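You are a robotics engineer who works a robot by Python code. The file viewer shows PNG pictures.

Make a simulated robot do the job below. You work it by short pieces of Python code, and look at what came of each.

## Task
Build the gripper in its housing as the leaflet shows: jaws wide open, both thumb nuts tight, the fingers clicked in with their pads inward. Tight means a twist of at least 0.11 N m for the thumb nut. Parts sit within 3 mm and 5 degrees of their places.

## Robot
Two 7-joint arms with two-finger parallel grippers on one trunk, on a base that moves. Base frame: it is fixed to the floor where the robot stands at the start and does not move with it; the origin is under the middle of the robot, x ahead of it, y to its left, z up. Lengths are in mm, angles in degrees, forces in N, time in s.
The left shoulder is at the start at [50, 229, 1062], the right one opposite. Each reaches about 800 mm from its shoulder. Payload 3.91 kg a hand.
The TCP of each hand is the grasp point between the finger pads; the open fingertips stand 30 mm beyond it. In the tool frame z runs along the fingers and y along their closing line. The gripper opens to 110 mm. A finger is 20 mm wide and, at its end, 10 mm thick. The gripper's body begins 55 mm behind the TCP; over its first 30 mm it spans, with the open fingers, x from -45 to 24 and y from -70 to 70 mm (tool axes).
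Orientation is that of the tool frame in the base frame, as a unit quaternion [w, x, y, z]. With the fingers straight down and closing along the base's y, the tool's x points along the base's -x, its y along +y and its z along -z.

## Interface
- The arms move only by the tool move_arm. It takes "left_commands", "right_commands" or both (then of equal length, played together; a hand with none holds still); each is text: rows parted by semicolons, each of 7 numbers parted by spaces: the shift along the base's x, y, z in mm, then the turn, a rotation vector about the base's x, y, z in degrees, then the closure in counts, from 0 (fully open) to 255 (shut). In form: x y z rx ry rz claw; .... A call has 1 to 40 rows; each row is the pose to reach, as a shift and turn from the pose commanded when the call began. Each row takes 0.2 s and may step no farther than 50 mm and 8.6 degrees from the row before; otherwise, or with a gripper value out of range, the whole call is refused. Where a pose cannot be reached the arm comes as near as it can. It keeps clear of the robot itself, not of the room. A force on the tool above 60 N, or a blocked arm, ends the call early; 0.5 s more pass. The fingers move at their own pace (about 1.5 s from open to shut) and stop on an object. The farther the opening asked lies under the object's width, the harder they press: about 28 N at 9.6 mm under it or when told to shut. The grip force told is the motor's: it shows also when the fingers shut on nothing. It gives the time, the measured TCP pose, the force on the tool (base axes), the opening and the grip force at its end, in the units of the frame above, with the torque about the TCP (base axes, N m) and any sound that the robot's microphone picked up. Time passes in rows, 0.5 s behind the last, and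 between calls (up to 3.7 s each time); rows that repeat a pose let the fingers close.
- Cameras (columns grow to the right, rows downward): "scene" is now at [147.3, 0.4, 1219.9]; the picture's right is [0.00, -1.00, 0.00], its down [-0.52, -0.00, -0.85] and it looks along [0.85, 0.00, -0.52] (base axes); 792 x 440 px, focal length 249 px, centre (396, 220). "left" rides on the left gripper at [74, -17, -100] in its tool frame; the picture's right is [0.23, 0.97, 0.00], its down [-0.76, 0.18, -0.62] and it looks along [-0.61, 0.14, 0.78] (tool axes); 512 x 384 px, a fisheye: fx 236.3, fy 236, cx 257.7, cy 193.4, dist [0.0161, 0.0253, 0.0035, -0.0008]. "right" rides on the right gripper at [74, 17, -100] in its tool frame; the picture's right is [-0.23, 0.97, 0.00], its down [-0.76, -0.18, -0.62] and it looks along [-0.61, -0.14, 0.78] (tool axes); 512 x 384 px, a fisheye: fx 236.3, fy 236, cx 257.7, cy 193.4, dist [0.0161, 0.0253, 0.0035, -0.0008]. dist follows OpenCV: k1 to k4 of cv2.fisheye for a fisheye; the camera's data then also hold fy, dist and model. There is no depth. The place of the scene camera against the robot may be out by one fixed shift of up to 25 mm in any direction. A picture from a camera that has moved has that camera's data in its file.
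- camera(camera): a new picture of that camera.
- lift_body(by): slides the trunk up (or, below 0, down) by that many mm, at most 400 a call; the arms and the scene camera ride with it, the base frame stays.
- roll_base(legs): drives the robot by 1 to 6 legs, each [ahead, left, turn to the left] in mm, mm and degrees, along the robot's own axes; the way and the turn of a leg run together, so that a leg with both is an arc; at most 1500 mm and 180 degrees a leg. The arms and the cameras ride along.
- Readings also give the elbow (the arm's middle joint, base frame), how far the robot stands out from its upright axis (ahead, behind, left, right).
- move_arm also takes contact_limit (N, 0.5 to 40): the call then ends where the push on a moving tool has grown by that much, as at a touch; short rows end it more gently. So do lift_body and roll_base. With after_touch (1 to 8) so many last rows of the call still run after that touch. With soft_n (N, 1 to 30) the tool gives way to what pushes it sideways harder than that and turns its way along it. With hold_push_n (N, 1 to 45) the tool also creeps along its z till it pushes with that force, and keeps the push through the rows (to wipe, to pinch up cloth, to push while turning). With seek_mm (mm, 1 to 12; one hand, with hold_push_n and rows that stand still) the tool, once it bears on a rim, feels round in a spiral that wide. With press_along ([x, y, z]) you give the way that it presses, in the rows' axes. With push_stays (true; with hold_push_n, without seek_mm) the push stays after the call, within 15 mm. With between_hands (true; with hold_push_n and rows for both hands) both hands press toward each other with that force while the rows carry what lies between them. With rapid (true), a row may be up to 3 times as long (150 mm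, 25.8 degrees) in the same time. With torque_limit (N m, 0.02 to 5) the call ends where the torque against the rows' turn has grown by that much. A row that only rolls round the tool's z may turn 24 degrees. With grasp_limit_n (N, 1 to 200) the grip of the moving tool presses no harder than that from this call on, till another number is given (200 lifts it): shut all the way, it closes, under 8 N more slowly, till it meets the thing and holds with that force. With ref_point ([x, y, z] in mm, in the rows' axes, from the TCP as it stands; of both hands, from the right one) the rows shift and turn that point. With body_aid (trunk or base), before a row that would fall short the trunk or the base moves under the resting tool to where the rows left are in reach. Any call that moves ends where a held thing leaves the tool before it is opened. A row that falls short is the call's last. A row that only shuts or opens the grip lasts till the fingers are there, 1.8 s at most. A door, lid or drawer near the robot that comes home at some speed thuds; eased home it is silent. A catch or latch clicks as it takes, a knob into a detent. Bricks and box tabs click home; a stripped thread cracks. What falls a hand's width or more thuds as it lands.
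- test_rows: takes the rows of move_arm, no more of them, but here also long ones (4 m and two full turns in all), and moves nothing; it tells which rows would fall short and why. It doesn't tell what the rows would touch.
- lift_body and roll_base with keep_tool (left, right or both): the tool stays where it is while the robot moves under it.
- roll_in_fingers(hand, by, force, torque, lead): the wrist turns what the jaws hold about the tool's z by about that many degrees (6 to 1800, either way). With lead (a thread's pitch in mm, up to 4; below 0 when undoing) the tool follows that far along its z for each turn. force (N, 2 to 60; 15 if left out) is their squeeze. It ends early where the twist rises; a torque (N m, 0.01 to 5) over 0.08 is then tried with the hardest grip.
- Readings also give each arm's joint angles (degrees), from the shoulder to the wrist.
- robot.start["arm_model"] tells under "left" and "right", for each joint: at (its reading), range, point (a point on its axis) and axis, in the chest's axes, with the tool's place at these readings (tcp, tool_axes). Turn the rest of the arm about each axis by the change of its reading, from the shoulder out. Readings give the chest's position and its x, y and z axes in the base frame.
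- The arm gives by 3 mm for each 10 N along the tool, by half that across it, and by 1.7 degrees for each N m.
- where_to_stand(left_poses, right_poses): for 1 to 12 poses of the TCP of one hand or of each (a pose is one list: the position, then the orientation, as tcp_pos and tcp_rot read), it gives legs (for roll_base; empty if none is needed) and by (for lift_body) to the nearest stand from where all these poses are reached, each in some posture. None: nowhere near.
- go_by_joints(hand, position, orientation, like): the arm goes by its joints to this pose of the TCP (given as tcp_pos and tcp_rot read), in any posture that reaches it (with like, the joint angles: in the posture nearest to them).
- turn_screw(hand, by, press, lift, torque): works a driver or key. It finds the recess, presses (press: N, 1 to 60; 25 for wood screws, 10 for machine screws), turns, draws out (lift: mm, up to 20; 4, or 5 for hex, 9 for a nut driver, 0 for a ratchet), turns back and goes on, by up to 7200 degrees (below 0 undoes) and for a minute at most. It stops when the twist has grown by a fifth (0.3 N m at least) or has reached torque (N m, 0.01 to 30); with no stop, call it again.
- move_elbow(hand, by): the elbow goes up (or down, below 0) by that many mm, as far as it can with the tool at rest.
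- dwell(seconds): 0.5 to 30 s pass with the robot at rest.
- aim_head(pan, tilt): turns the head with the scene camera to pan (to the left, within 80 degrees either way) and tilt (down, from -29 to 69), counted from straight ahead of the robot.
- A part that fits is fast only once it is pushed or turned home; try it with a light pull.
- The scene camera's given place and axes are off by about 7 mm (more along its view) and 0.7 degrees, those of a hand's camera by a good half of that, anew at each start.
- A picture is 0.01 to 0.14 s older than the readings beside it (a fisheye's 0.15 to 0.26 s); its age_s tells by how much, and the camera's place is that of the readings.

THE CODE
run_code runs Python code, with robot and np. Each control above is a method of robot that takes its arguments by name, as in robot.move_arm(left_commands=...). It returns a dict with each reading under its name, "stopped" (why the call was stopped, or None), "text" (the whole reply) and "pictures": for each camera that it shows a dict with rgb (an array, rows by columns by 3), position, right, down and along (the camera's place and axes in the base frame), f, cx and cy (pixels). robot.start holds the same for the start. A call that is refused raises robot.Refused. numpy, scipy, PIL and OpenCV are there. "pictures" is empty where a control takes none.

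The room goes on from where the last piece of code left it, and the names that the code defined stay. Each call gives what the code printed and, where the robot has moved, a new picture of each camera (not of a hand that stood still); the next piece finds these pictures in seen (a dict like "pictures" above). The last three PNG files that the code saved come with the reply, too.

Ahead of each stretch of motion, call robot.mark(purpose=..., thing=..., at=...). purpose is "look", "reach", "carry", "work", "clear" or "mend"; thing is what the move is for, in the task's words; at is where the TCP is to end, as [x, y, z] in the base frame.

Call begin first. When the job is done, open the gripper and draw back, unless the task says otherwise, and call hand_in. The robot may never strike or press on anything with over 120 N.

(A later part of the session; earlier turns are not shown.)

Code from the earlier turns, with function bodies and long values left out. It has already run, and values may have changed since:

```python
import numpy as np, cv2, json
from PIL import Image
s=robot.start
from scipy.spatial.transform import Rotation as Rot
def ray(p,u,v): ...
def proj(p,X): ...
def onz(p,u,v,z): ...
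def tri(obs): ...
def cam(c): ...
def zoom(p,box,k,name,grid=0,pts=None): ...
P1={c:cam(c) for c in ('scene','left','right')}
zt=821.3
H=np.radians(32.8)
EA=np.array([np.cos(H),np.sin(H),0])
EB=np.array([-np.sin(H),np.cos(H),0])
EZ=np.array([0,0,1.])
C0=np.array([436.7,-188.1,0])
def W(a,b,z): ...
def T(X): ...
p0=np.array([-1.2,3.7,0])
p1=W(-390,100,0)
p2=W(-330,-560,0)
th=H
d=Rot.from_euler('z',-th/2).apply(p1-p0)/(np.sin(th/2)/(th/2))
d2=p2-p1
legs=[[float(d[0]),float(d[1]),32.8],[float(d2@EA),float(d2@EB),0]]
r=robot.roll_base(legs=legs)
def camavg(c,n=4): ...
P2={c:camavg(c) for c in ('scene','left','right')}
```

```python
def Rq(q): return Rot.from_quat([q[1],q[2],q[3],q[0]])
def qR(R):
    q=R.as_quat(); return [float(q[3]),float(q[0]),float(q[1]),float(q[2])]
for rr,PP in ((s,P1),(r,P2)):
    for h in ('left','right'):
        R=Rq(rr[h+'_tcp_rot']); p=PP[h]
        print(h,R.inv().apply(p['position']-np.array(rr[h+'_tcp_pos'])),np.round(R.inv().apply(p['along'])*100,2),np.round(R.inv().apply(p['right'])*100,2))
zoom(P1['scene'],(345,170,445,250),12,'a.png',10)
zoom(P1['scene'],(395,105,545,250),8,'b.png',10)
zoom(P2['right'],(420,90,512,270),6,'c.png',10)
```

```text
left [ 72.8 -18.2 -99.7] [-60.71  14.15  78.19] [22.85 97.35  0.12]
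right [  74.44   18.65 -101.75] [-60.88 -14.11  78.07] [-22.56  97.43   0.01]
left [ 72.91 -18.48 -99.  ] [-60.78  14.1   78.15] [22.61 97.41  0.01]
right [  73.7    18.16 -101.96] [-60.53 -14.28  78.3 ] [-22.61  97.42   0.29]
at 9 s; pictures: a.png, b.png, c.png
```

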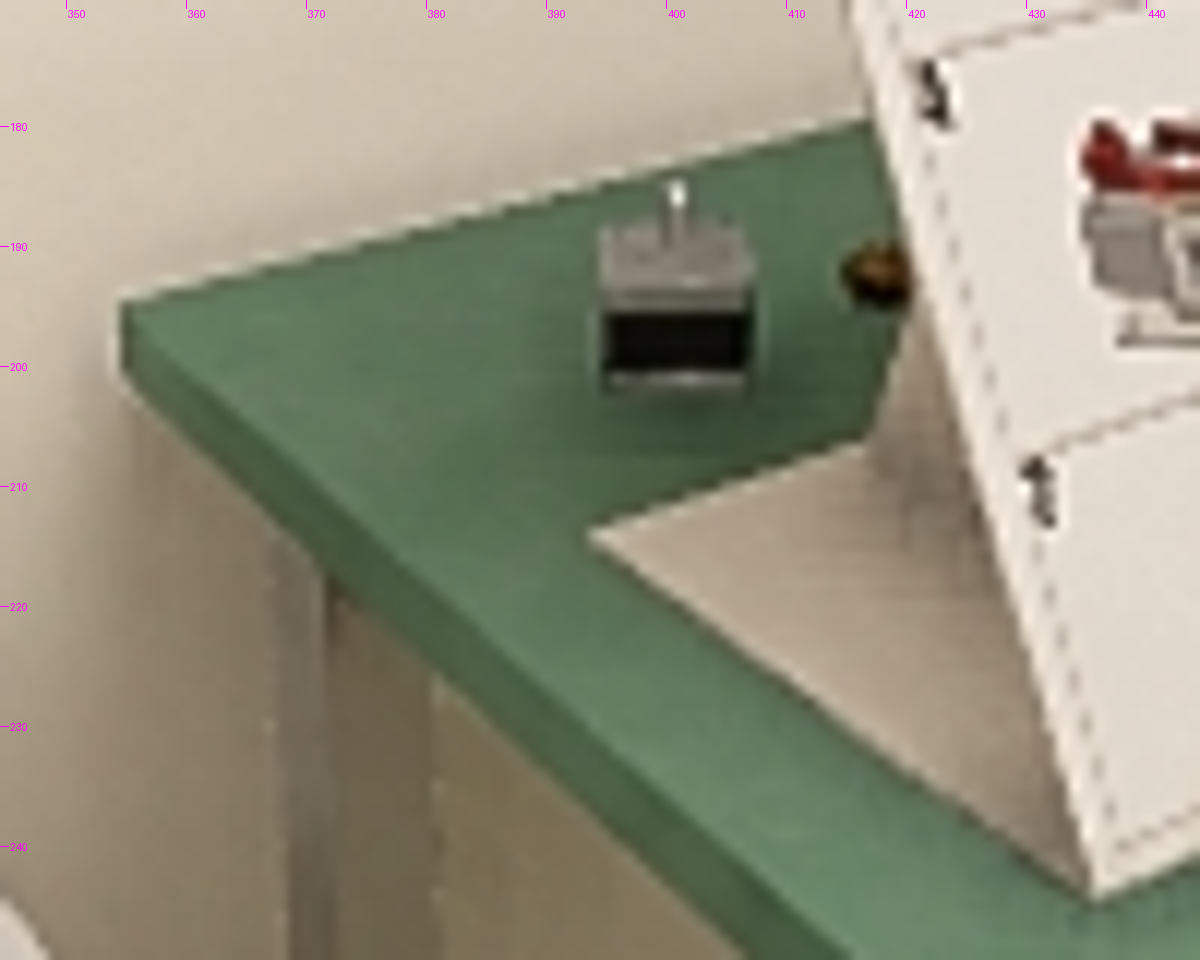

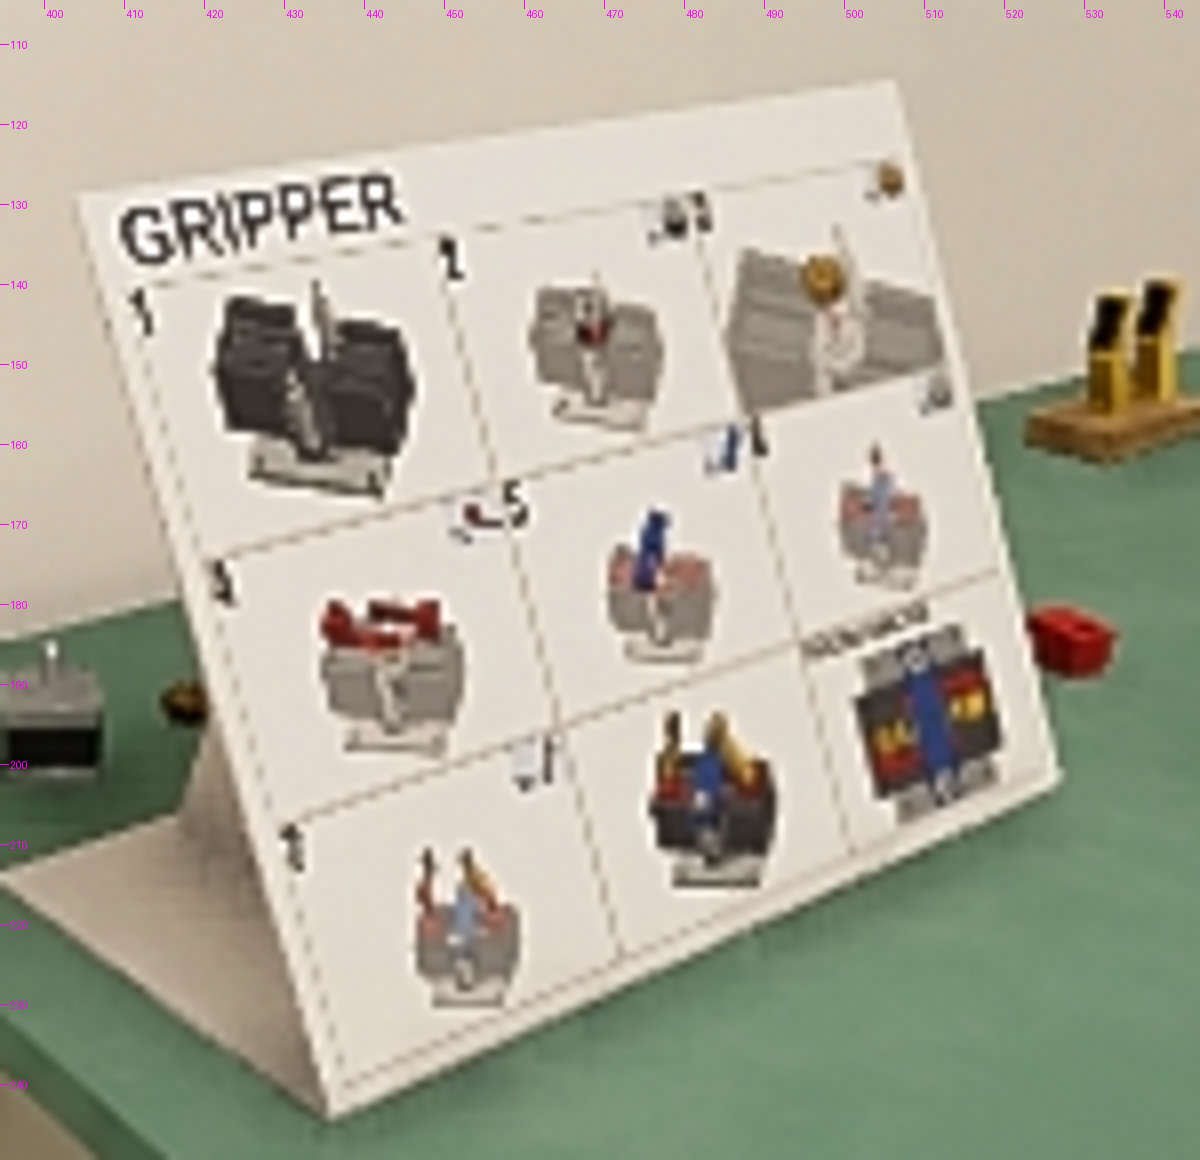

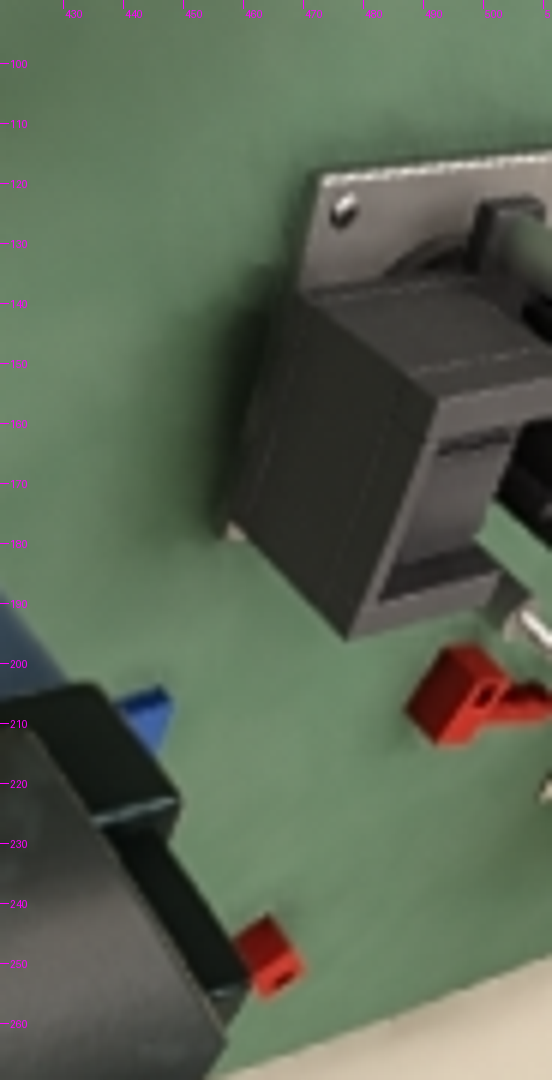

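```python
from scipy.optimize import least_squares
RT=np.stack([EA,EB,EZ])  # base->table
CAL={c:np.zeros(6) for c in ('scene','left','right')}
def tp(p,c,cal=None):
    """picture in table frame with mount correction"""
    cal=CAL[c] if cal is None else cal
    M=np.stack([RT@p['right'],RT@p['down'],RT@p['along']],1)
    U,_,Vt=np.linalg.svd(M); M=U@Vt
    q=dict(p); q['position']=T(p['position'])+M@cal[:3]
    M=M@Rot.from_rotvec(np.radians(cal[3:])).as_matrix()
    q['right'],q['down'],q['along']=M[:,0],M[:,1],M[:,2]
    return q
PIC={'s1':(P1['scene'],'scene'),'l1':(P1['left'],'left'),'r1':(P1['right'],'right'),
     's2':(P2['scene'],'scene'),'l2':(P2['left'],'left'),'r2':(P2['right'],'right')}
def G(k): return tp(*PIC[k])
def zp(box0,k,x,y): return (box0[0]+x/k-.5, box0[1]+y/k-.5)
OBS={
 'corner':{'s1':(512,335),'l1':(63,89),'r1':(482,98.5),'l2':(444.5,115.5)},
 'white':{'s1':(461,399),'l1':(124.5,53),'r1':(479,54)},
 'nut1':{'s1':(562.3,233.2),'l1':(17.5,189),'s2':(289.5,327.5),'l2':(253.5,119.7)},
 'nut2':{'s1':(613.3,211.2),'s2':zp((375,170),6,417,1016),'l2':zp((10,70),6,573,104)},
 'leafBL':{'s1':zp((395,105),8,330,1120),'r1':(482,206),'s2':zp((170,125),7,50,1010)},
 'leafBR':{'s1':zp((395,105),8,1062,782),'s2':zp((170,125),7,1358,982),'l1':(43.3,234.5),'l2':(184.5,186.5)},
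 'leafTR':{'s1':zp((395,105),8,895,80),'s2':zp((170,125),7,1342,63)},
 'plFR':{'s2':zp((375,170),6,832,895),'l2':zp((10,70),6,270,213),'r2':zp((420,90),6,322,178)},
 'plFL':{'s2':zp((375,170),6,424,890),'l2':zp((10,70),6,572,240),'s1':(597.5,206.5)},
 'hFR':{'s2':zp((375,170),6,922,664),'l2':zp((10,70),6,98,368),'r2':zp((420,90),6,438,400)},
 'hBR':{'s2':zp((375,170),6,830,507),'l2':zp((10,70),6,158,570),'r2':zp((420,90),6,347,640)},
 'hFL':{'s2':zp((375,170),6,346,668),'l2':zp((10,70),6,500,420)},
 'hBL':{'s2':zp((375,170),6,344,499),'l2':zp((10,70),6,535,640)},
 'studF':{'s2':zp((375,170),6,676,633),'l2':zp((10,70),6,222,396)},
 'studB':{'s2':zp((375,170),6,585,428),'l2':zp((10,70),6,303,677),'s1':(582.7,166.5)},
 'covC':{'s2':zp((375,170),6,770,464),'l2':zp((10,70),6,279,692),'s1':(562,176.3)},
 'covL':{'s2':zp((375,170),6,659,468),'l2':zp((10,70),6,362,704)},
 'covR':{'s2':zp((375,170),6,880,461),'l2':zp((10,70),6,200,679)},
 'sock1':{'s2':zp((375,170),6,241,424),'r2':zp((420,90),6,487,694)},
 'sock2':{'s2':zp((375,170),6,281,231),'r2':zp((420,90),6,283,978)},
 'woodFL':{'s2':zp((375,170),6,788,267),'l2':zp((10,70),6,282,935),'s1':zp((395,105),8,1105,463)},
}
PRI={'scene':np.array([18,18,18,.7,.7,.7]),'left':np.array([3,3,4,.4,.4,.4]),'right':np.array([3,3,4,.4,.4,.4])}
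def bundle(OBS,sig=0.5,verbose=True):
    names=list(OBS); cs=['scene','left','right']
    X0=[tri([(G(k),*uv) for k,uv in OBS[n].items()])[0] for n in names]
    def f(x):
        cal={c:x[6*i:6*i+6] for i,c in enumerate(cs)}
        ks={k for n in names for k in OBS[n]}
        PP={k:tp(*PIC[k],cal[PIC[k][1]]) for k in ks}
        out=[cal[c]/PRI[c] for c in cs]
        for i,n in enumerate(names):
            for k,uv in OBS[n].items(): out.append((proj(PP[k],x[18+3*i:21+3*i])-uv)/sig)
        return np.concatenate(out)
    so=least_squares(f,np.concatenate([CAL[c] for c in cs]+X0),loss='soft_l1',f_scale=2)
    sd=np.sqrt(np.diag(np.linalg.inv(so.jac.T@so.jac)))
    for i,c in enumerate(cs):
        CAL[c]=so.x[6*i:6*i+6]; print(c,CAL[c],'+-',sd[6*i:6*i+6])
    pts={n:so.x[18+3*i:21+3*i] for i,n in enumerate(names)}
    if verbose:
        for n in names: print(n,pts[n],{k:round(float(np.linalg.norm(proj(G(k),pts[n])-uv)),1) for k,uv in OBS[n].items()})
    return pts
PT=bundle(OBS)
zt=PT['corner'][2]
g=G('s1')
for n,(x,y) in dict(mL=(603,392),mR=(750,392),pin=(880,298),foot=(585,535),tc=(125,302)).items(): print(n,onz(g,*zp((345,170),12,x,y),zt))
print('leafTL',onz(g,*zp((395,105),8,75,195),PT['leafTR'][2]))
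print('footR',onz(G('s2'),*zp((170,125),7,1392,680),zt))
print('robot',T([461.9,-828.1,0]))
```

```text
scene [-0.01 -7.88 25.66  0.39 -0.34 -0.35] +- [3.42 2.86 3.6  0.21 0.17 0.14]
left [ 4.05  1.83 -2.98 -0.1   0.1  -0.05] +- [3.   2.41 3.33 0.26 0.16 0.13]
right [-1.67 -0.72  4.68 -0.66  0.02 -0.34] +- [2.75 2.5  3.58 0.38 0.31 0.32]
corner [ -2.31  -8.17 819.18] {'s1': 1.6, 'l1': 2.8, 'r1': 0.9, 'l2': 1.0}
white [ -1.07  93.19 717.64] {'s1': 1.2, 'l1': 2.7, 'r1': 0.3}
nut1 [ 112.06 -369.84  836.71] {'s1': 0.8, 'l1': 1.2, 's2': 0.2, 'l2': 0.5}
nut2 [  93.65 -629.42  837.61] {'s1': 0.0, 's2': 0.2, 'l2': 0.2}
leafBL [260.99 -59.03 829.57] {'s1': 0.2, 'r1': 0.4, 's2': 0.4}
leafBR [ 282.05 -475.06  828.31] {'s1': 0.4, 's2': 0.3, 'l1': 0.6, 'l2': 0.2}
leafTR [ 429.04 -468.56 1088.05] {'s1': 0.2, 's2': 0.2}
plFR [ 143.38 -765.29  824.02] {'s2': 0.5, 'l2': 0.6, 'r2': 0.2}
plFL [ 139.06 -638.68  830.2 ] {'s2': 0.3, 'l2': 0.4, 's1': 0.3}
hFR [ 166.9  -782.87  896.4 ] {'s2': 0.5, 'l2': 0.5, 'r2': 0.2}
hBR [ 240.3  -783.75  897.63] {'s2': 0.5, 'l2': 0.1, 'r2': 0.5}
hFL [ 154.64 -612.23  909.58] {'s2': 1.7, 'l2': 1.1}
hBL [ 232.61 -620.04  903.93] {'s2': 0.2, 'l2': 0.1}
studF [ 153.93 -701.84  921.24] {'s2': 0.2, 'l2': 0.2}
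studB [ 246.93 -699.4   923.76] {'s2': 0.2, 'l2': 0.3, 's1': 0.3}
covC [ 349.24 -817.75  831.51] {'s2': 0.2, 'l2': 0.4, 's1': 0.6}
covL [ 341.97 -768.2   835.16] {'s2': 0.2, 'l2': 0.2}
covR [ 349.47 -862.78  834.22] {'s2': 0.3, 'l2': 0.3}
sock1 [ 362.83 -596.06  839.78] {'s2': 0.2, 'r2': 0.2}
sock2 [ 531.6  -625.97  841.72] {'s2': 0.2, 'r2': 0.2}
woodFL [ 526.76 -891.83  826.34] {'s2': 0.4, 'l2': 0.5, 's1': 0.3}
mL [ 534.55 -105.45  819.18]
mR [ 512.14 -141.47  819.18]
pin [ 543.27 -210.93  819.18]
foot [466.68 -57.6  819.18]
tc [662.81 -13.28 819.18]
leafTL [ 410.23  -54.53 1088.05]
footR [ 485.92 -463.84  819.18]
robot [-325.51 -551.61    0.  ]
at 9 s; pictures: none, as the robot has not moved
```

```python
SH=np.zeros(3)
def tp(p,c,cal=None,sh=None):
    cal=CAL[c] if cal is None else cal
    M=np.stack([RT@p['right'],RT@p['down'],RT@p['along']],1)
    U,_,Vt=np.linalg.svd(M); M=U@Vt
    q=dict(p); q['position']=T(p['position'])+M@cal[:3]+((SH if sh is None else sh) if c=='scene' else 0)
    M=M@Rot.from_rotvec(np.radians(cal[3:])).as_matrix()
    q['right'],q['down'],q['along']=M[:,0],M[:,1],M[:,2]
    return q
PRI={'scene':np.array([4,4,7,.5,.5,.5]),'left':np.array([2.3,2.3,4,.3,.3,.3]),'right':np.array([2.3,2.3,4,.3,.3,.3])}
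def bundle(OBS,sig=0.5,verbose=True,extra=None):
    global SH
    names=list(OBS); cs=['scene','left','right']
    X0=[tri([(G(k),*uv) for k,uv in OBS[n].items()])[0] for n in names]
    def f(x):
        cal={c:x[6*i:6*i+6] for i,c in enumerate(cs)}
        ks={k for n in names for k in OBS[n]}
        PP={k:tp(*PIC[k],cal[PIC[k][1]],x[18:21]) for k in ks}
        out=[cal[c]/PRI[c] for c in cs]+[x[18:21]/14]
        for i,n in enumerate(names):
            for k,uv in OBS[n].items(): out.append((proj(PP[k],x[21+3*i:24+3*i])-uv)/sig)
        if extra: out.append(extra({n:x[21+3*i:24+3*i] for i,n in enumerate(names)},cal))
        return np.concatenate(out)
    so=least_squares(f,np.concatenate([CAL[c] for c in cs]+[SH]+X0),loss='soft_l1',f_scale=2)
    sd=np.sqrt(np.diag(np.linalg.inv(so.jac.T@so.jac)))
    for i,c in enumerate(cs):
        CAL[c]=so.x[6*i:6*i+6]; print(c,CAL[c],'+-',sd[6*i:6*i+6])
    SH=so.x[18:21]; print('shift',SH,'cost',so.cost)
    pts={n:so.x[21+3*i:24+3*i] for i,n in enumerate(names)}
    if verbose:
        for n in names: print(n,pts[n],{k:round(float(np.linalg.norm(proj(G(k),pts[n])-uv)),1) for k,uv in OBS[n].items()})
    return pts
OBS.pop('hFL')
PT=bundle(OBS)
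zt=PT['corner'][2]; g=G('s1')
for n,(x,y) in dict(mL=(603,392),mR=(750,392),pin=(880,298),foot=(585,535),prop=(868,440),tc=(125,302)).items(): print(n,onz(g,*zp((345,170),12,x,y),zt))
print('leafTL',onz(g,*zp((395,105),8,75,195),PT['leafTR'][2]))
print('wall base',onz(g,420,303,0),onz(G('r1'),440,118,0))
print('base front?',[onz(G('l2'),262,4,z) for z in (50,200,350)])
AM=s['arm_model']
def fk(h,q):
    m=AM[h]; R=np.eye(3); t=np.zeros(3); pts=[]; ax=[]
    for i in range(7):
        p=np.array(m['point'][i]); a=np.array(m['axis'][i]); a=a/np.linalg.norm(a)
        pts.append(R@p+t); ax.append(R@a)
        Ri=Rot.from_rotvec(a*np.radians(q[i]-m['at'][i])).as_matrix()
        t=t+R@(p-Ri@p); R=R@Ri
    return np.array(pts),R@np.array(m['tcp'])+t,R@np.array(m['tool_axes']).T,np.array(ax)
zoom(P2['left'],(200,0,330,40),8,'a.png',10)
```

```text
scene [-0.5  -1.15  9.52  0.33  0.02 -0.45] +- [2.54 3.77 4.09 0.19 0.13 0.12]
left [ 2.41  1.45 -2.79 -0.19  0.23  0.14] +- [2.14 1.9  3.17 0.22 0.13 0.12]
right [-1.98 -0.67  4.45 -0.1  -0.08 -0.15] +- [2.22 1.92 3.31 0.25 0.25 0.24]
shift [18.1   1.3  -4.67] cost 17.93496309791499
corner [  0.04  -3.66 815.72] {'s1': 0.4, 'l1': 0.5, 'r1': 0.4, 'l2': 1.4}
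white [  0.34  98.67 714.29] {'s1': 0.2, 'l1': 0.2, 'r1': 0.4}
nut1 [ 113.87 -370.2   832.74] {'s1': 0.2, 'l1': 1.3, 's2': 0.1, 'l2': 0.5}
nut2 [  94.48 -630.81  834.48] {'s1': 0.1, 's2': 0.1, 'l2': 0.2}
leafBL [267.57 -56.62 822.26] {'s1': 0.3, 'r1': 0.4, 's2': 0.1}
leafBR [ 284.37 -476.38  824.45] {'s1': 0.1, 's2': 0.2, 'l1': 0.2, 'l2': 0.3}
leafTR [ 434.93 -469.37 1084.6 ] {'s1': 0.1, 's2': 0.1}
plFR [ 142.14 -765.36  823.6 ] {'s2': 0.1, 'l2': 0.0, 'r2': 0.1}
plFL [ 140.23 -640.39  826.75] {'s2': 0.3, 'l2': 0.4, 's1': 0.2}
hFR [ 166.01 -783.13  895.61] {'s2': 0.3, 'l2': 0.2, 'r2': 0.1}
hBR [ 239.47 -784.46  896.43] {'s2': 0.5, 'l2': 0.3, 'r2': 0.4}
hBL [ 233.76 -621.68  901.39] {'s2': 0.1, 'l2': 0.1}
studF [ 154.23 -703.04  919.26] {'s2': 0.2, 'l2': 0.1}
studB [ 248.54 -701.58  920.88] {'s2': 0.2, 'l2': 0.2, 's1': 0.1}
covC [ 351.56 -821.47  827.66] {'s2': 0.2, 'l2': 0.2, 's1': 0.5}
covL [ 345.22 -772.07  830.53] {'s2': 0.1, 'l2': 0.1}
covR [ 353.06 -867.88  829.19] {'s2': 0.1, 'l2': 0.1}
sock1 [ 361.09 -598.2   838.8 ] {'s2': 0.3, 'r2': 0.2}
sock2 [ 529.44 -628.79  839.66] {'s2': 0.5, 'r2': 0.4}
woodFL [ 530.73 -897.14  822.03] {'s2': 0.2, 'l2': 0.2, 's1': 0.2}
mL [536.46 -99.49 815.72]
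mR [ 514.17 -135.7   815.72]
pin [ 545.29 -205.65  815.72]
foot [468.76 -51.3  815.72]
prop [ 472.46 -147.21  815.72]
tc [663.89  -7.12 815.72]
leafTL [ 416.12  -49.08 1084.6 ]
wall base [ 671.26 -368.93    0.  ] [696.26 272.16   0.  ]
base front? [array([-150.82, -402.03,   50.  ]), array([-134.05, -401.32,  200.  ]), array([-117.28, -400.61,  350.  ])]
at 9 s; pictures: a.png
```

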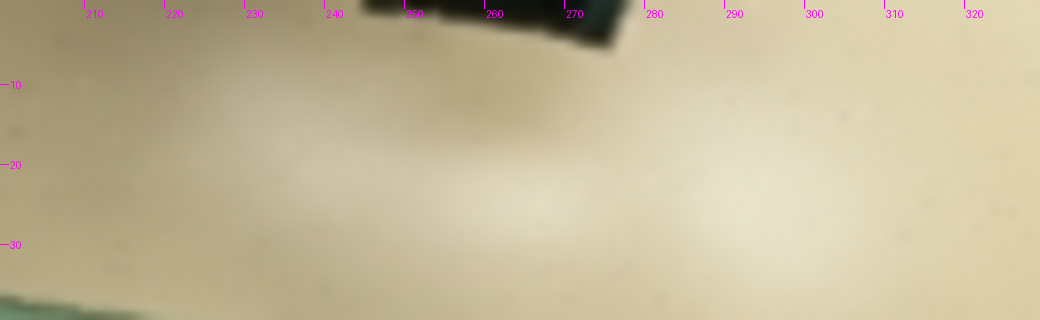

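```python
RTr=Rot.from_matrix(RT)
DOWN=Rot.from_matrix(np.diag([-1.,1,-1]))
def ORI(yaw,pitch=0,roll=0):
    # yaw about z (0: camera on the robot's side); pitch: fingers swing away from the camera's side
    return Rot.from_euler('z',yaw,degrees=True)*Rot.from_euler('y',-pitch,degrees=True)*Rot.from_euler('x',roll,degrees=True)*DOWN
ST={'r':r}
def pose(h,rr=None):
    rr=rr or ST['r']; return T(rr[h+'_tcp_pos']), RTr*Rq(rr[h+'_tcp_rot'])
def yaw_of(R):
    x=R.apply([-1,0,0]); return float(np.degrees(np.arctan2(x[1],x[0])))
CMD={h:list(pose(h))+[110.] for h in ('left','right')}
def cnt(w): return float(np.clip(255*(1-w/110.),0,255))
def path(h,wps,v=42,w=7.8,rnd=30,start=None):
    """wps: list of (pos,R,width); returns list of poses, eased and with rounded corners"""
    c=start or CMD[h]; K=[(np.array(c[0],float),c[1],c[2])]
    for p,R,g in wps: K.append((K[-1][0] if p is None else np.array(p,float),K[-1][1] if R is None else R,K[-1][2] if g is None else g))
    def mix(A,B,t): return (A[0]+(B[0]-A[0])*t, Rot.from_rotvec((B[1]*A[1].inv()).as_rotvec()*t)*A[1], A[2]+(B[2]-A[2])*t)
    D=[K[0]]
    for i in range(1,len(K)):
        L=np.linalg.norm(K[i][0]-K[i-1][0]); L2=np.linalg.norm(K[i+1][0]-K[i][0]) if i<len(K)-1 else 0
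        if L>1 and L2>1 and rnd>0:
            A=mix(K[i],K[i-1],min(.45,rnd/L)); B=mix(K[i],K[i+1],min(.45,rnd/L2)); S=D[-1]
            D+=[mix(S,A,t) for t in np.linspace(0,1,20)[1:]]
            D+=[mix(mix(A,K[i],t),mix(K[i],B,t),t) for t in np.linspace(0,1,12)[1:]]
        else:
            S=D[-1]; D+=[mix(S,K[i],t) for t in np.linspace(0,1,20)[1:]]
    ds=[max(np.linalg.norm(b[0]-a[0])/v,np.degrees((b[1]*a[1].inv()).magnitude())/w,abs(b[2]-a[2])/30,1e-6) for a,b in zip(D,D[1:])]
    S=np.concatenate([[0],np.cumsum(ds)]); n=1
    while True:
        sp=np.array([min(1,(i+1)/3,(n-i)/3) for i in range(n)])
        if sp.sum()>=S[-1]: break
        n+=1
    out=[]
    for x in np.cumsum(sp)/sp.sum()*S[-1]:
        j=min(np.searchsorted(S,x,side='right')-1,len(D)-2); out.append(mix(D[j],D[j+1],min(1,(x-S[j])/ds[j])))
    return out
def rows(ps,c):
    o=[]
    for p,R,g in ps:
        d=RT.T@(p-c[0]); rv=RT.T@np.degrees((R*c[1].inv()).as_rotvec())
        o.append(' '.join('%.3f'%x for x in list(d)+list(rv))+' %d'%round(cnt(g)))
    return '; '.join(o)
def rep(h,rr=None):
    rr=rr or ST['r']; p,R=pose(h,rr)
    print(h,'t',rr['t'],'pos',p,'yaw %.2f'%yaw_of(R),'z-axis',np.round(np.degrees(R.apply([0,0,1])[:2]),2),'w',rr[h+'_gripper_width'],'grip',rr[h+'_grasp_force'],'F',RT@rr[h+'_wrist_force'],'M',RT@rr[h+'_moment'],'q',rr[h+'_joint angles'],'stop:',rr['stopped'])
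    known=('t:','left_','right_','trunk travel','robot x','stands out','chest ','head pan')
    for l in rr['text'].split('\n'):
        if l and not l.startswith(known): print('   >',l)
def test(h,wps,**k):
    ps=path(h,wps,**k)
    if len(ps)>40: ps=[ps[int(round(i))] for i in np.linspace(0,len(ps)-1,40)]
    print(len(ps),robot.test_rows(**{h+'_commands':rows(ps,CMD[h])})['text'])
def go(h,wps,v=42,w=7.8,rnd=30,hold=0,**kw):
    ps=path(h,wps,v,w,rnd); ps+=[ps[-1]]*hold
    return play(h,ps,**kw)
def play(h,ps,**kw):
    for i in range(0,len(ps),40):
        ch=ps[i:i+40]
        rr=robot.move_arm(**{h+'_commands':rows(ch,CMD[h])},**kw); ST['r']=rr
        if rr['stopped'] or 'hold_push_n' in kw or 'soft_n' in kw:
            CMD[h]=list(pose(h))+[ch[-1][2]]
            if rr['stopped']: break
        else: CMD[h]=list(ch[-1])
    rep(h); return rr
def mark(purpose,thing,p): robot.mark(purpose=purpose,thing=thing,at=[round(float(x),1) for x in W(*p)])
def snap(name,c,n=3):
    PIC[name]=(camavg(c,n),c); return G(name)
MOUNT={}
for h,k in (('left','l2'),('right','r2')):
    p,R=pose(h); g=G(k); MOUNT[h]=(R.inv().apply(g['position']-p),[R.inv().apply(g[x]) for x in ('right','down','along')])
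def vcam(h,p,R):
    g=dict(G('l2')); g['position']=np.array(p)+R.apply(MOUNT[h][0]); g['right'],g['down'],g['along']=[R.apply(x) for x in MOUNT[h][1]]; return g
BL,BR,TR=PT['leafBL'],PT['leafBR'],PT['leafTR']
def leaf(x,y): return BL+(BR-BL)*x+(TR-BR)*y
pl,Rl=np.array([262,-315,1050.]),ORI(0,36)
g=vcam('left',pl,Rl)
for y in (.74,.47,.18): print([proj(g,leaf(x,y)) for x in (.18,.5,.82)])
print('tips',proj(g,pl+Rl.apply([[10,36,30],[10,-36,30],[10,40,-30],[10,-40,-30]])))
test('left',[(pl,Rl,64)])
print(CMD['left'][0])
```

```text
[array([384.17, 212.04]), array([286.25, 195.91]), array([167.31, 176.64])]
[array([400.81, 150.91]), array([301.36, 123.98]), array([177.15, 102.79])]
[array([413.11,  84.81]), array([315.31,  48.87]), array([193.04,  26.43])]
tips [[312.79 154.96]
 [201.64 132.21]
 [344.68 222.27]
 [164.72 191.85]]
8 every row is in reach
[  51.57 -380.38 1095.8 ]
at 9 s; pictures: scene
```

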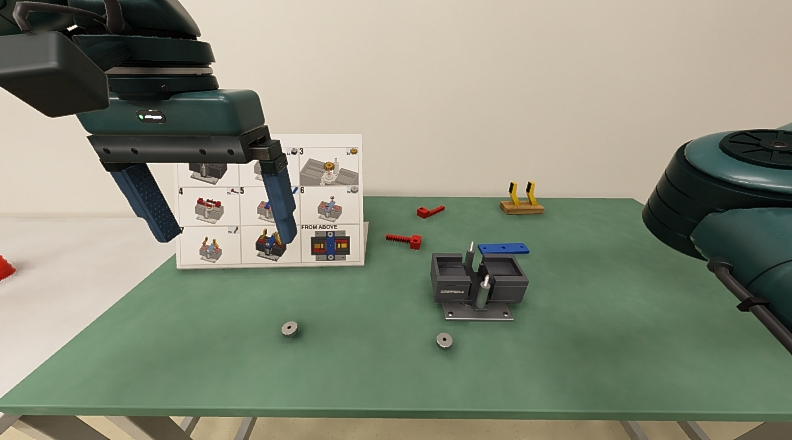

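```python
pl,Rl=np.array([250,-350,1055.]),ORI(0,36)
mark('look','leaflet',pl)
go('left',[(pl,Rl,110)])
g=snap('l3','left',6)
def rectify(g,f,nx,ny,name=None):
    xs,ys=np.meshgrid((np.arange(nx)+.5)/nx,(np.arange(ny)+.5)/ny)
    X=f(xs.reshape(-1,1),ys.reshape(-1,1)); uv=proj(g,X).astype(np.float32)
    im=cv2.remap(g['rgb'].astype(np.float32),uv[:,0].reshape(ny,nx),uv[:,1].reshape(ny,nx),cv2.INTER_CUBIC)
    if name: Image.fromarray(np.clip(im,0,255).astype(np.uint8)).save(name)
    return im
rectify(g,lambda x,y:leaf(x,1-y),1500,1070,'a.png');
```

```text
left t 10.8 pos [ 249.13 -348.88 1054.  ] yaw 0.09 z-axis [33.72 -0.02] w 109.9 grip 0.1 F [0.35 0.37 1.1 ] M [0.01 0.   0.  ] q [108.8, 43.4, -89.2, 95.4, -103.7, 80.4, -126.8] stop: None
   > left joints allow a turn about the tool's z of: [40.0, -320.0]
at 11 s; pictures: scene, left, a.png
```

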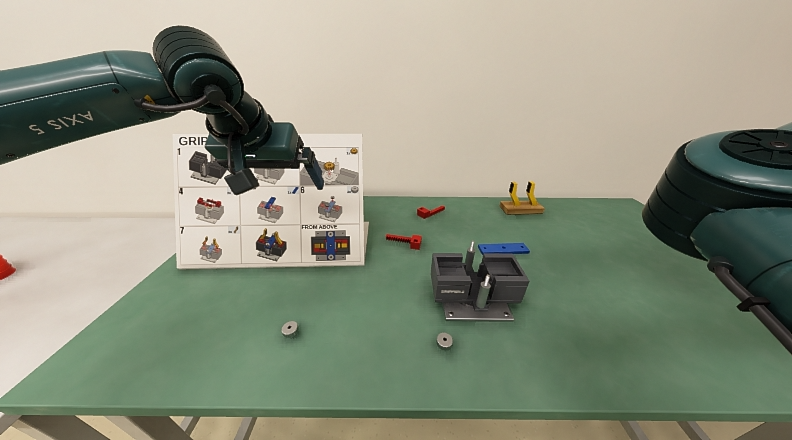

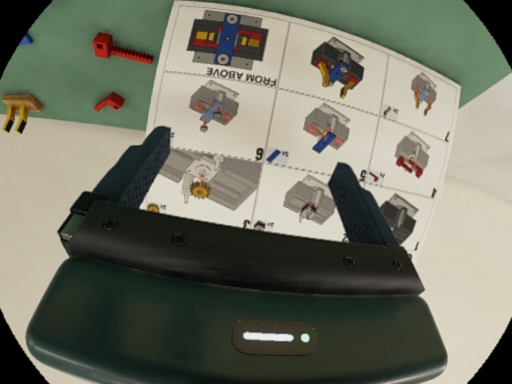

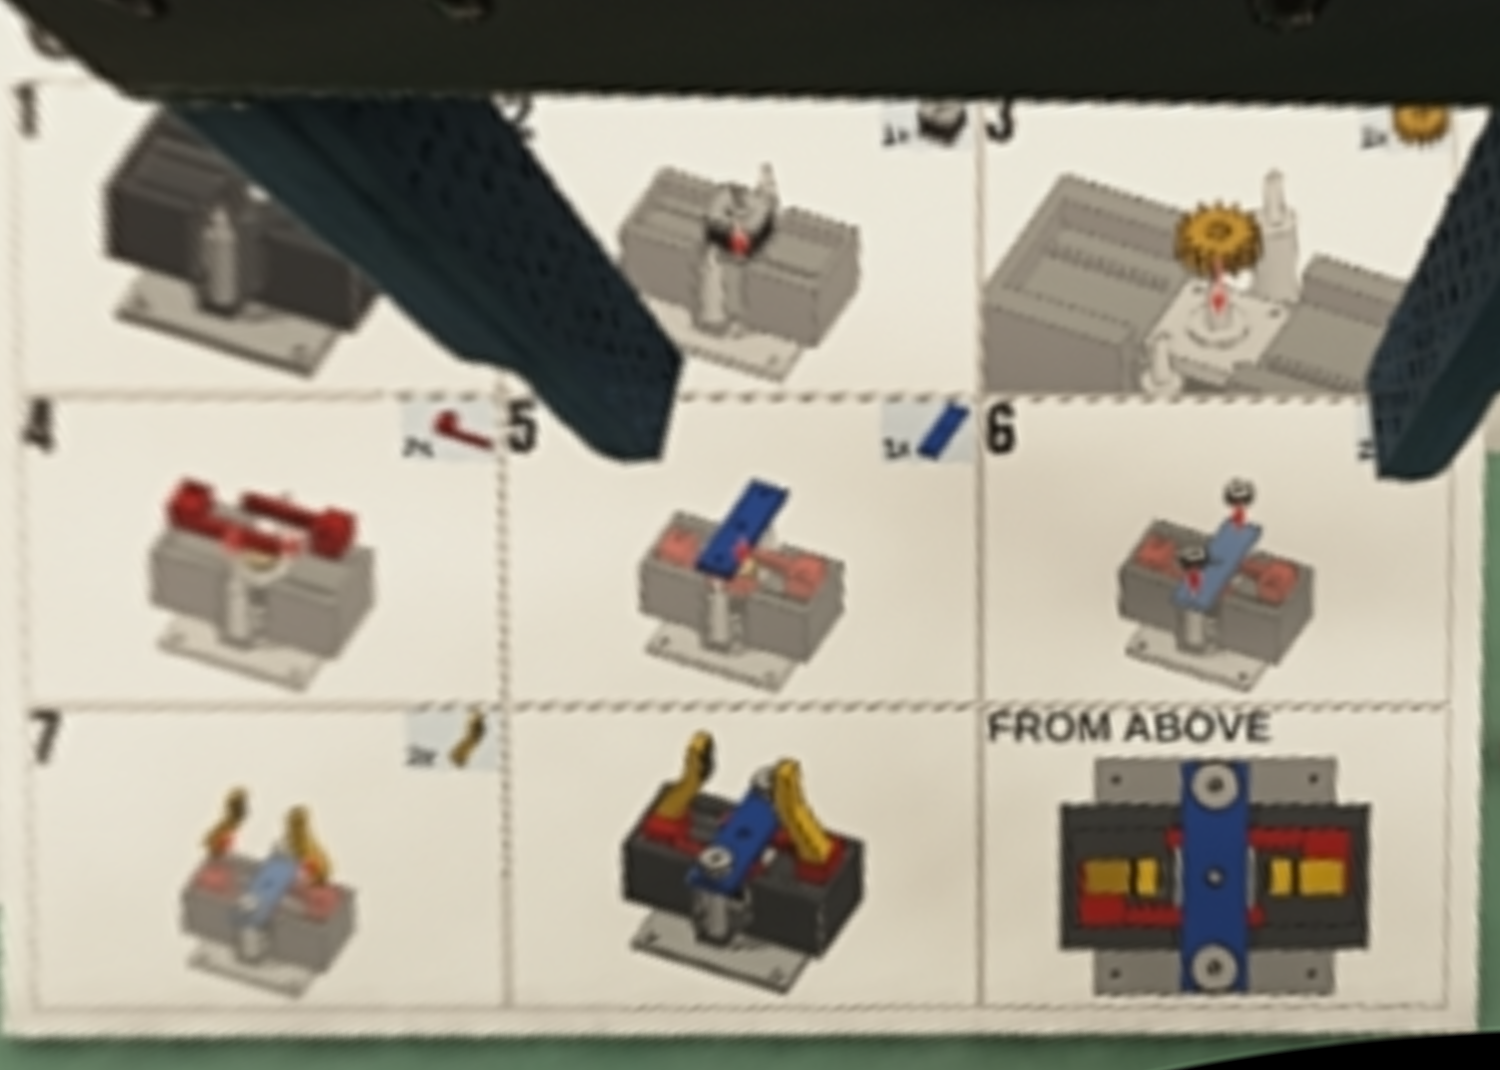

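```python
def sharp(g,sg=0.8,k=1.2):
    q=dict(g); a=g['rgb'].astype(np.float32); q['rgb']=a+k*(a-cv2.GaussianBlur(a,(0,0),sg)); return q
g=sharp(snap('l3','left',12))
rectify(g,lambda x,y:leaf(.66+.32*x,1-(.68+.28*y)),1344,854,'a.png');
rectify(g,lambda x,y:leaf(.66+.32*x,1-(.10+.28*y)),1344,854,'b.png');
sc=snap('s3','scene')
r=ST['r']
def chest(rr): return T(rr['chest position']), RT@np.array(rr['chest axes']).T
cp,cR=chest(r); pts,tcp,R,ax=fk('left',r['left_joint angles']); pts=pts@cR.T+cp
print(pts,cR@tcp+cp)
line=[pts[3]+(pts[5]-pts[3])*t+np.array([0,0,dz]) for t in np.linspace(0,1,7) for dz in (0,-50)]
zoom(sc,(0,0,360,220),4,'c.png',20,proj(sc,line))
```

```text
[[-276.92 -388.5  1062.2 ]
 [-276.8  -324.1  1062.2 ]
 [-212.75 -260.36 1083.93]
 [ -50.32 -126.11 1139.45]
 [  20.03 -189.53 1164.87]
 [ 137.73 -350.5  1208.03]
 [ 170.06 -350.4  1163.53]] [ 249.4  -350.15 1054.31]
at 11 s; pictures: a.png, b.png, c.png
```

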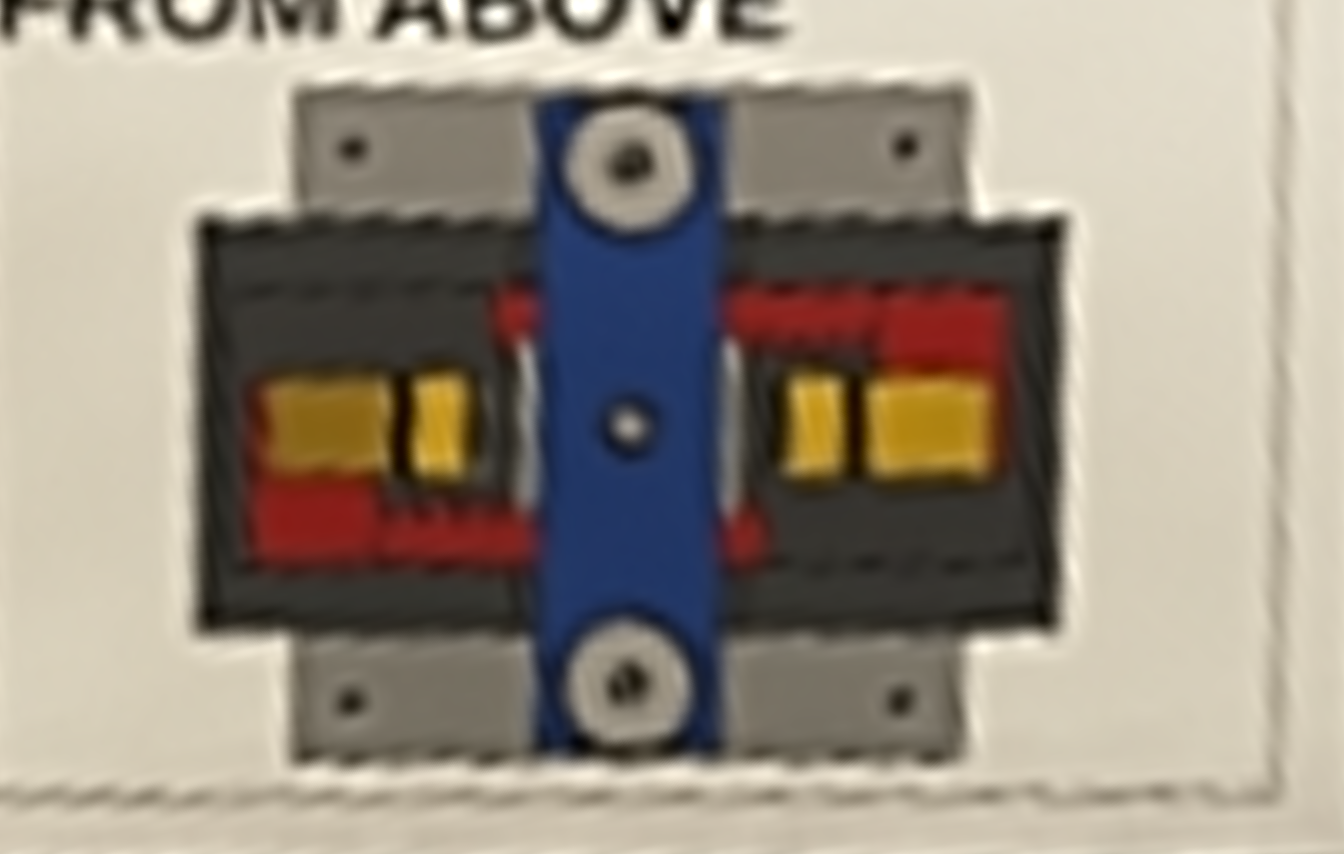

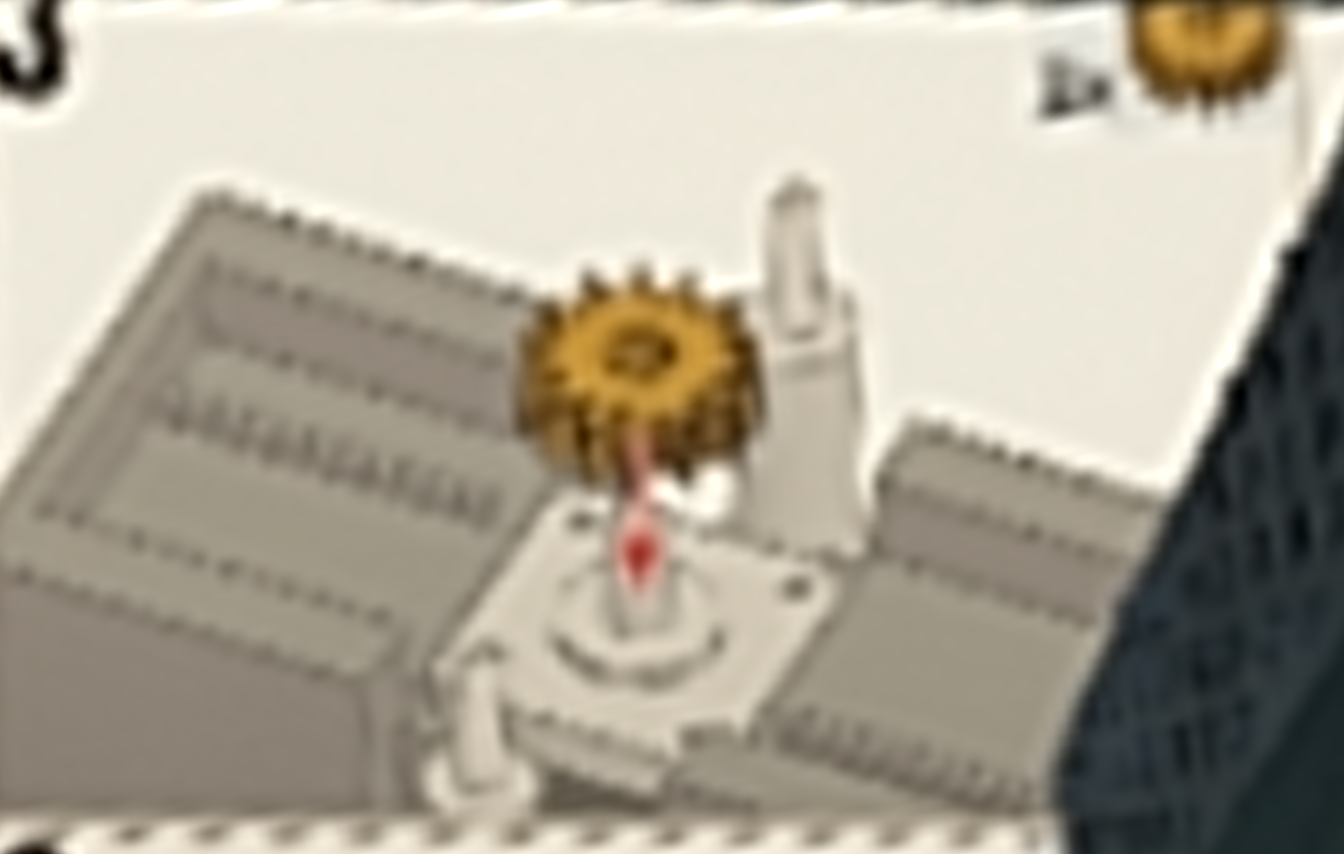

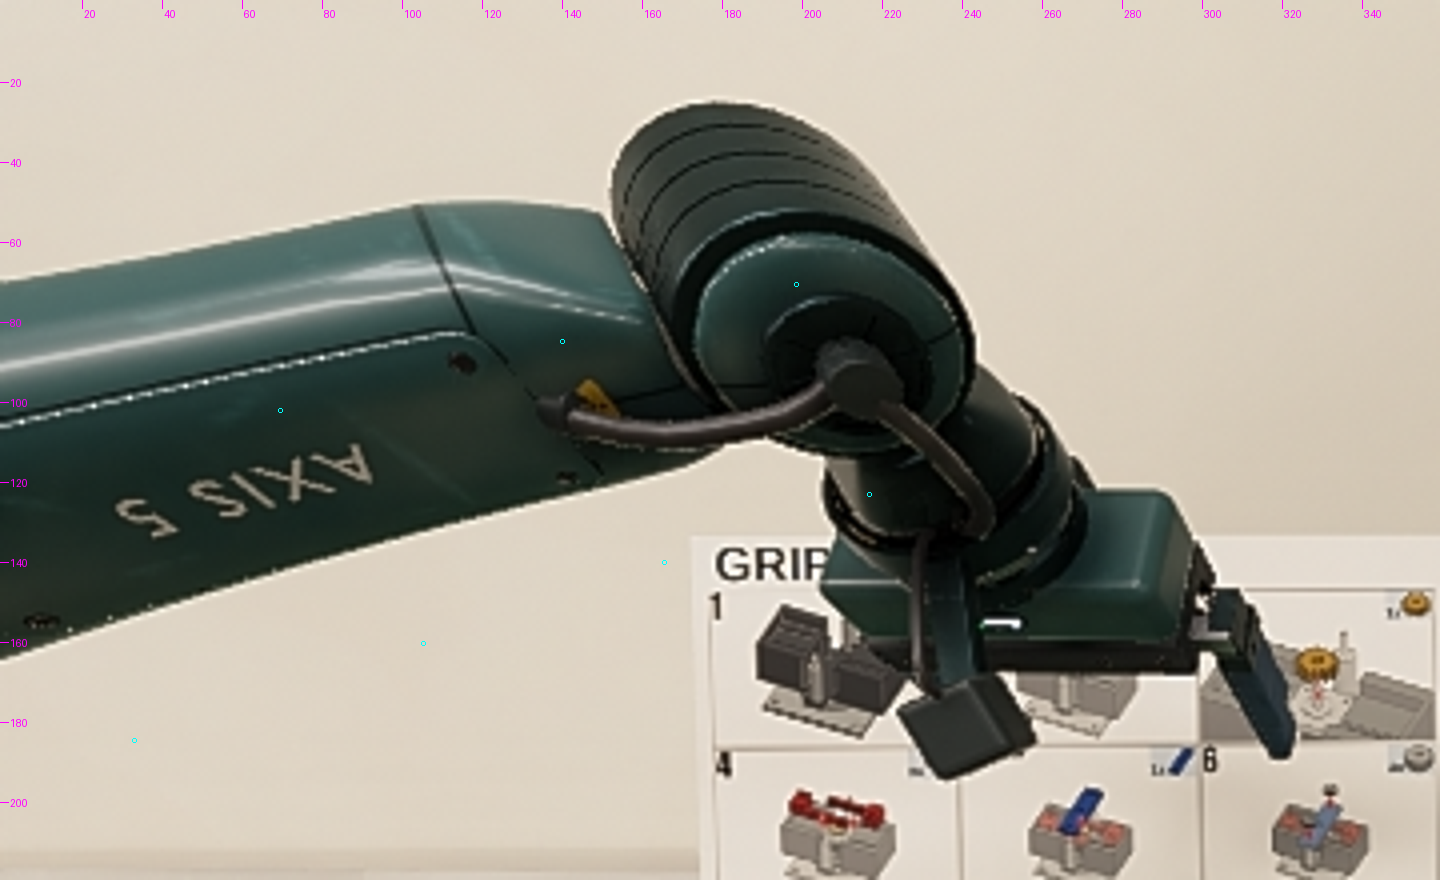

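```python
def sync(rr):
    ST['r']=rr
    for h in ('left','right'): CMD[h]=list(pose(h))+[CMD[h][2]]
    print({k:rr[k] for k in ('t','stopped','trunk travel left (down, up)','stands out')}, 'robot',T(rr['chest position']),'heading',rr['robot x, y, heading'][2]-32.8)
p=np.array([255,-300,1200.])
mark('reach','motor',p)
sync(robot.lift_body(by=212)); rep('left')
test('left',[(p,ORI(115),110)])
go('left',[(p,ORI(115),110)])
g=snap('l4','left'); zoom(g,(256,0,512,300),4,'a.png',20)
```

```text
{'t': 14.0, 'stopped': None, 'trunk travel left (down, up)': [-494.0, 9.0], 'stands out': [602.0, 295.0, 491.0, 616.0]} robot [-327.48 -551.89 1273.6 ] heading -0.09999999999999432
left t 14.0 pos [ 247.84 -349.95 1264.3 ] yaw 0.09 z-axis [33.72 -0.02] w 109.9 grip 0.1 F [-0.21  0.97  0.1 ] M [ 0.01 -0.03  0.04] q [107.6, 43.5, -87.8, 95.7, -104.5, 81.0, -126.7] stop: None
18 every row is in reach
left t 18.0 pos [ 256.76 -300.86 1202.2 ] yaw 115.04 z-axis [ 0.23 -0.26] w 109.9 grip 0.0 F [ 0.08 -0.05 -1.  ] M [-0.   -0.02  0.  ] q [99.4, 32.3, -83.8, 60.8, -88.3, 103.5, -35.8] stop: None
   > left joints allow a turn about the tool's z of: [130.0, -210.0]
at 18 s; pictures: scene, right, left, a.png
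```

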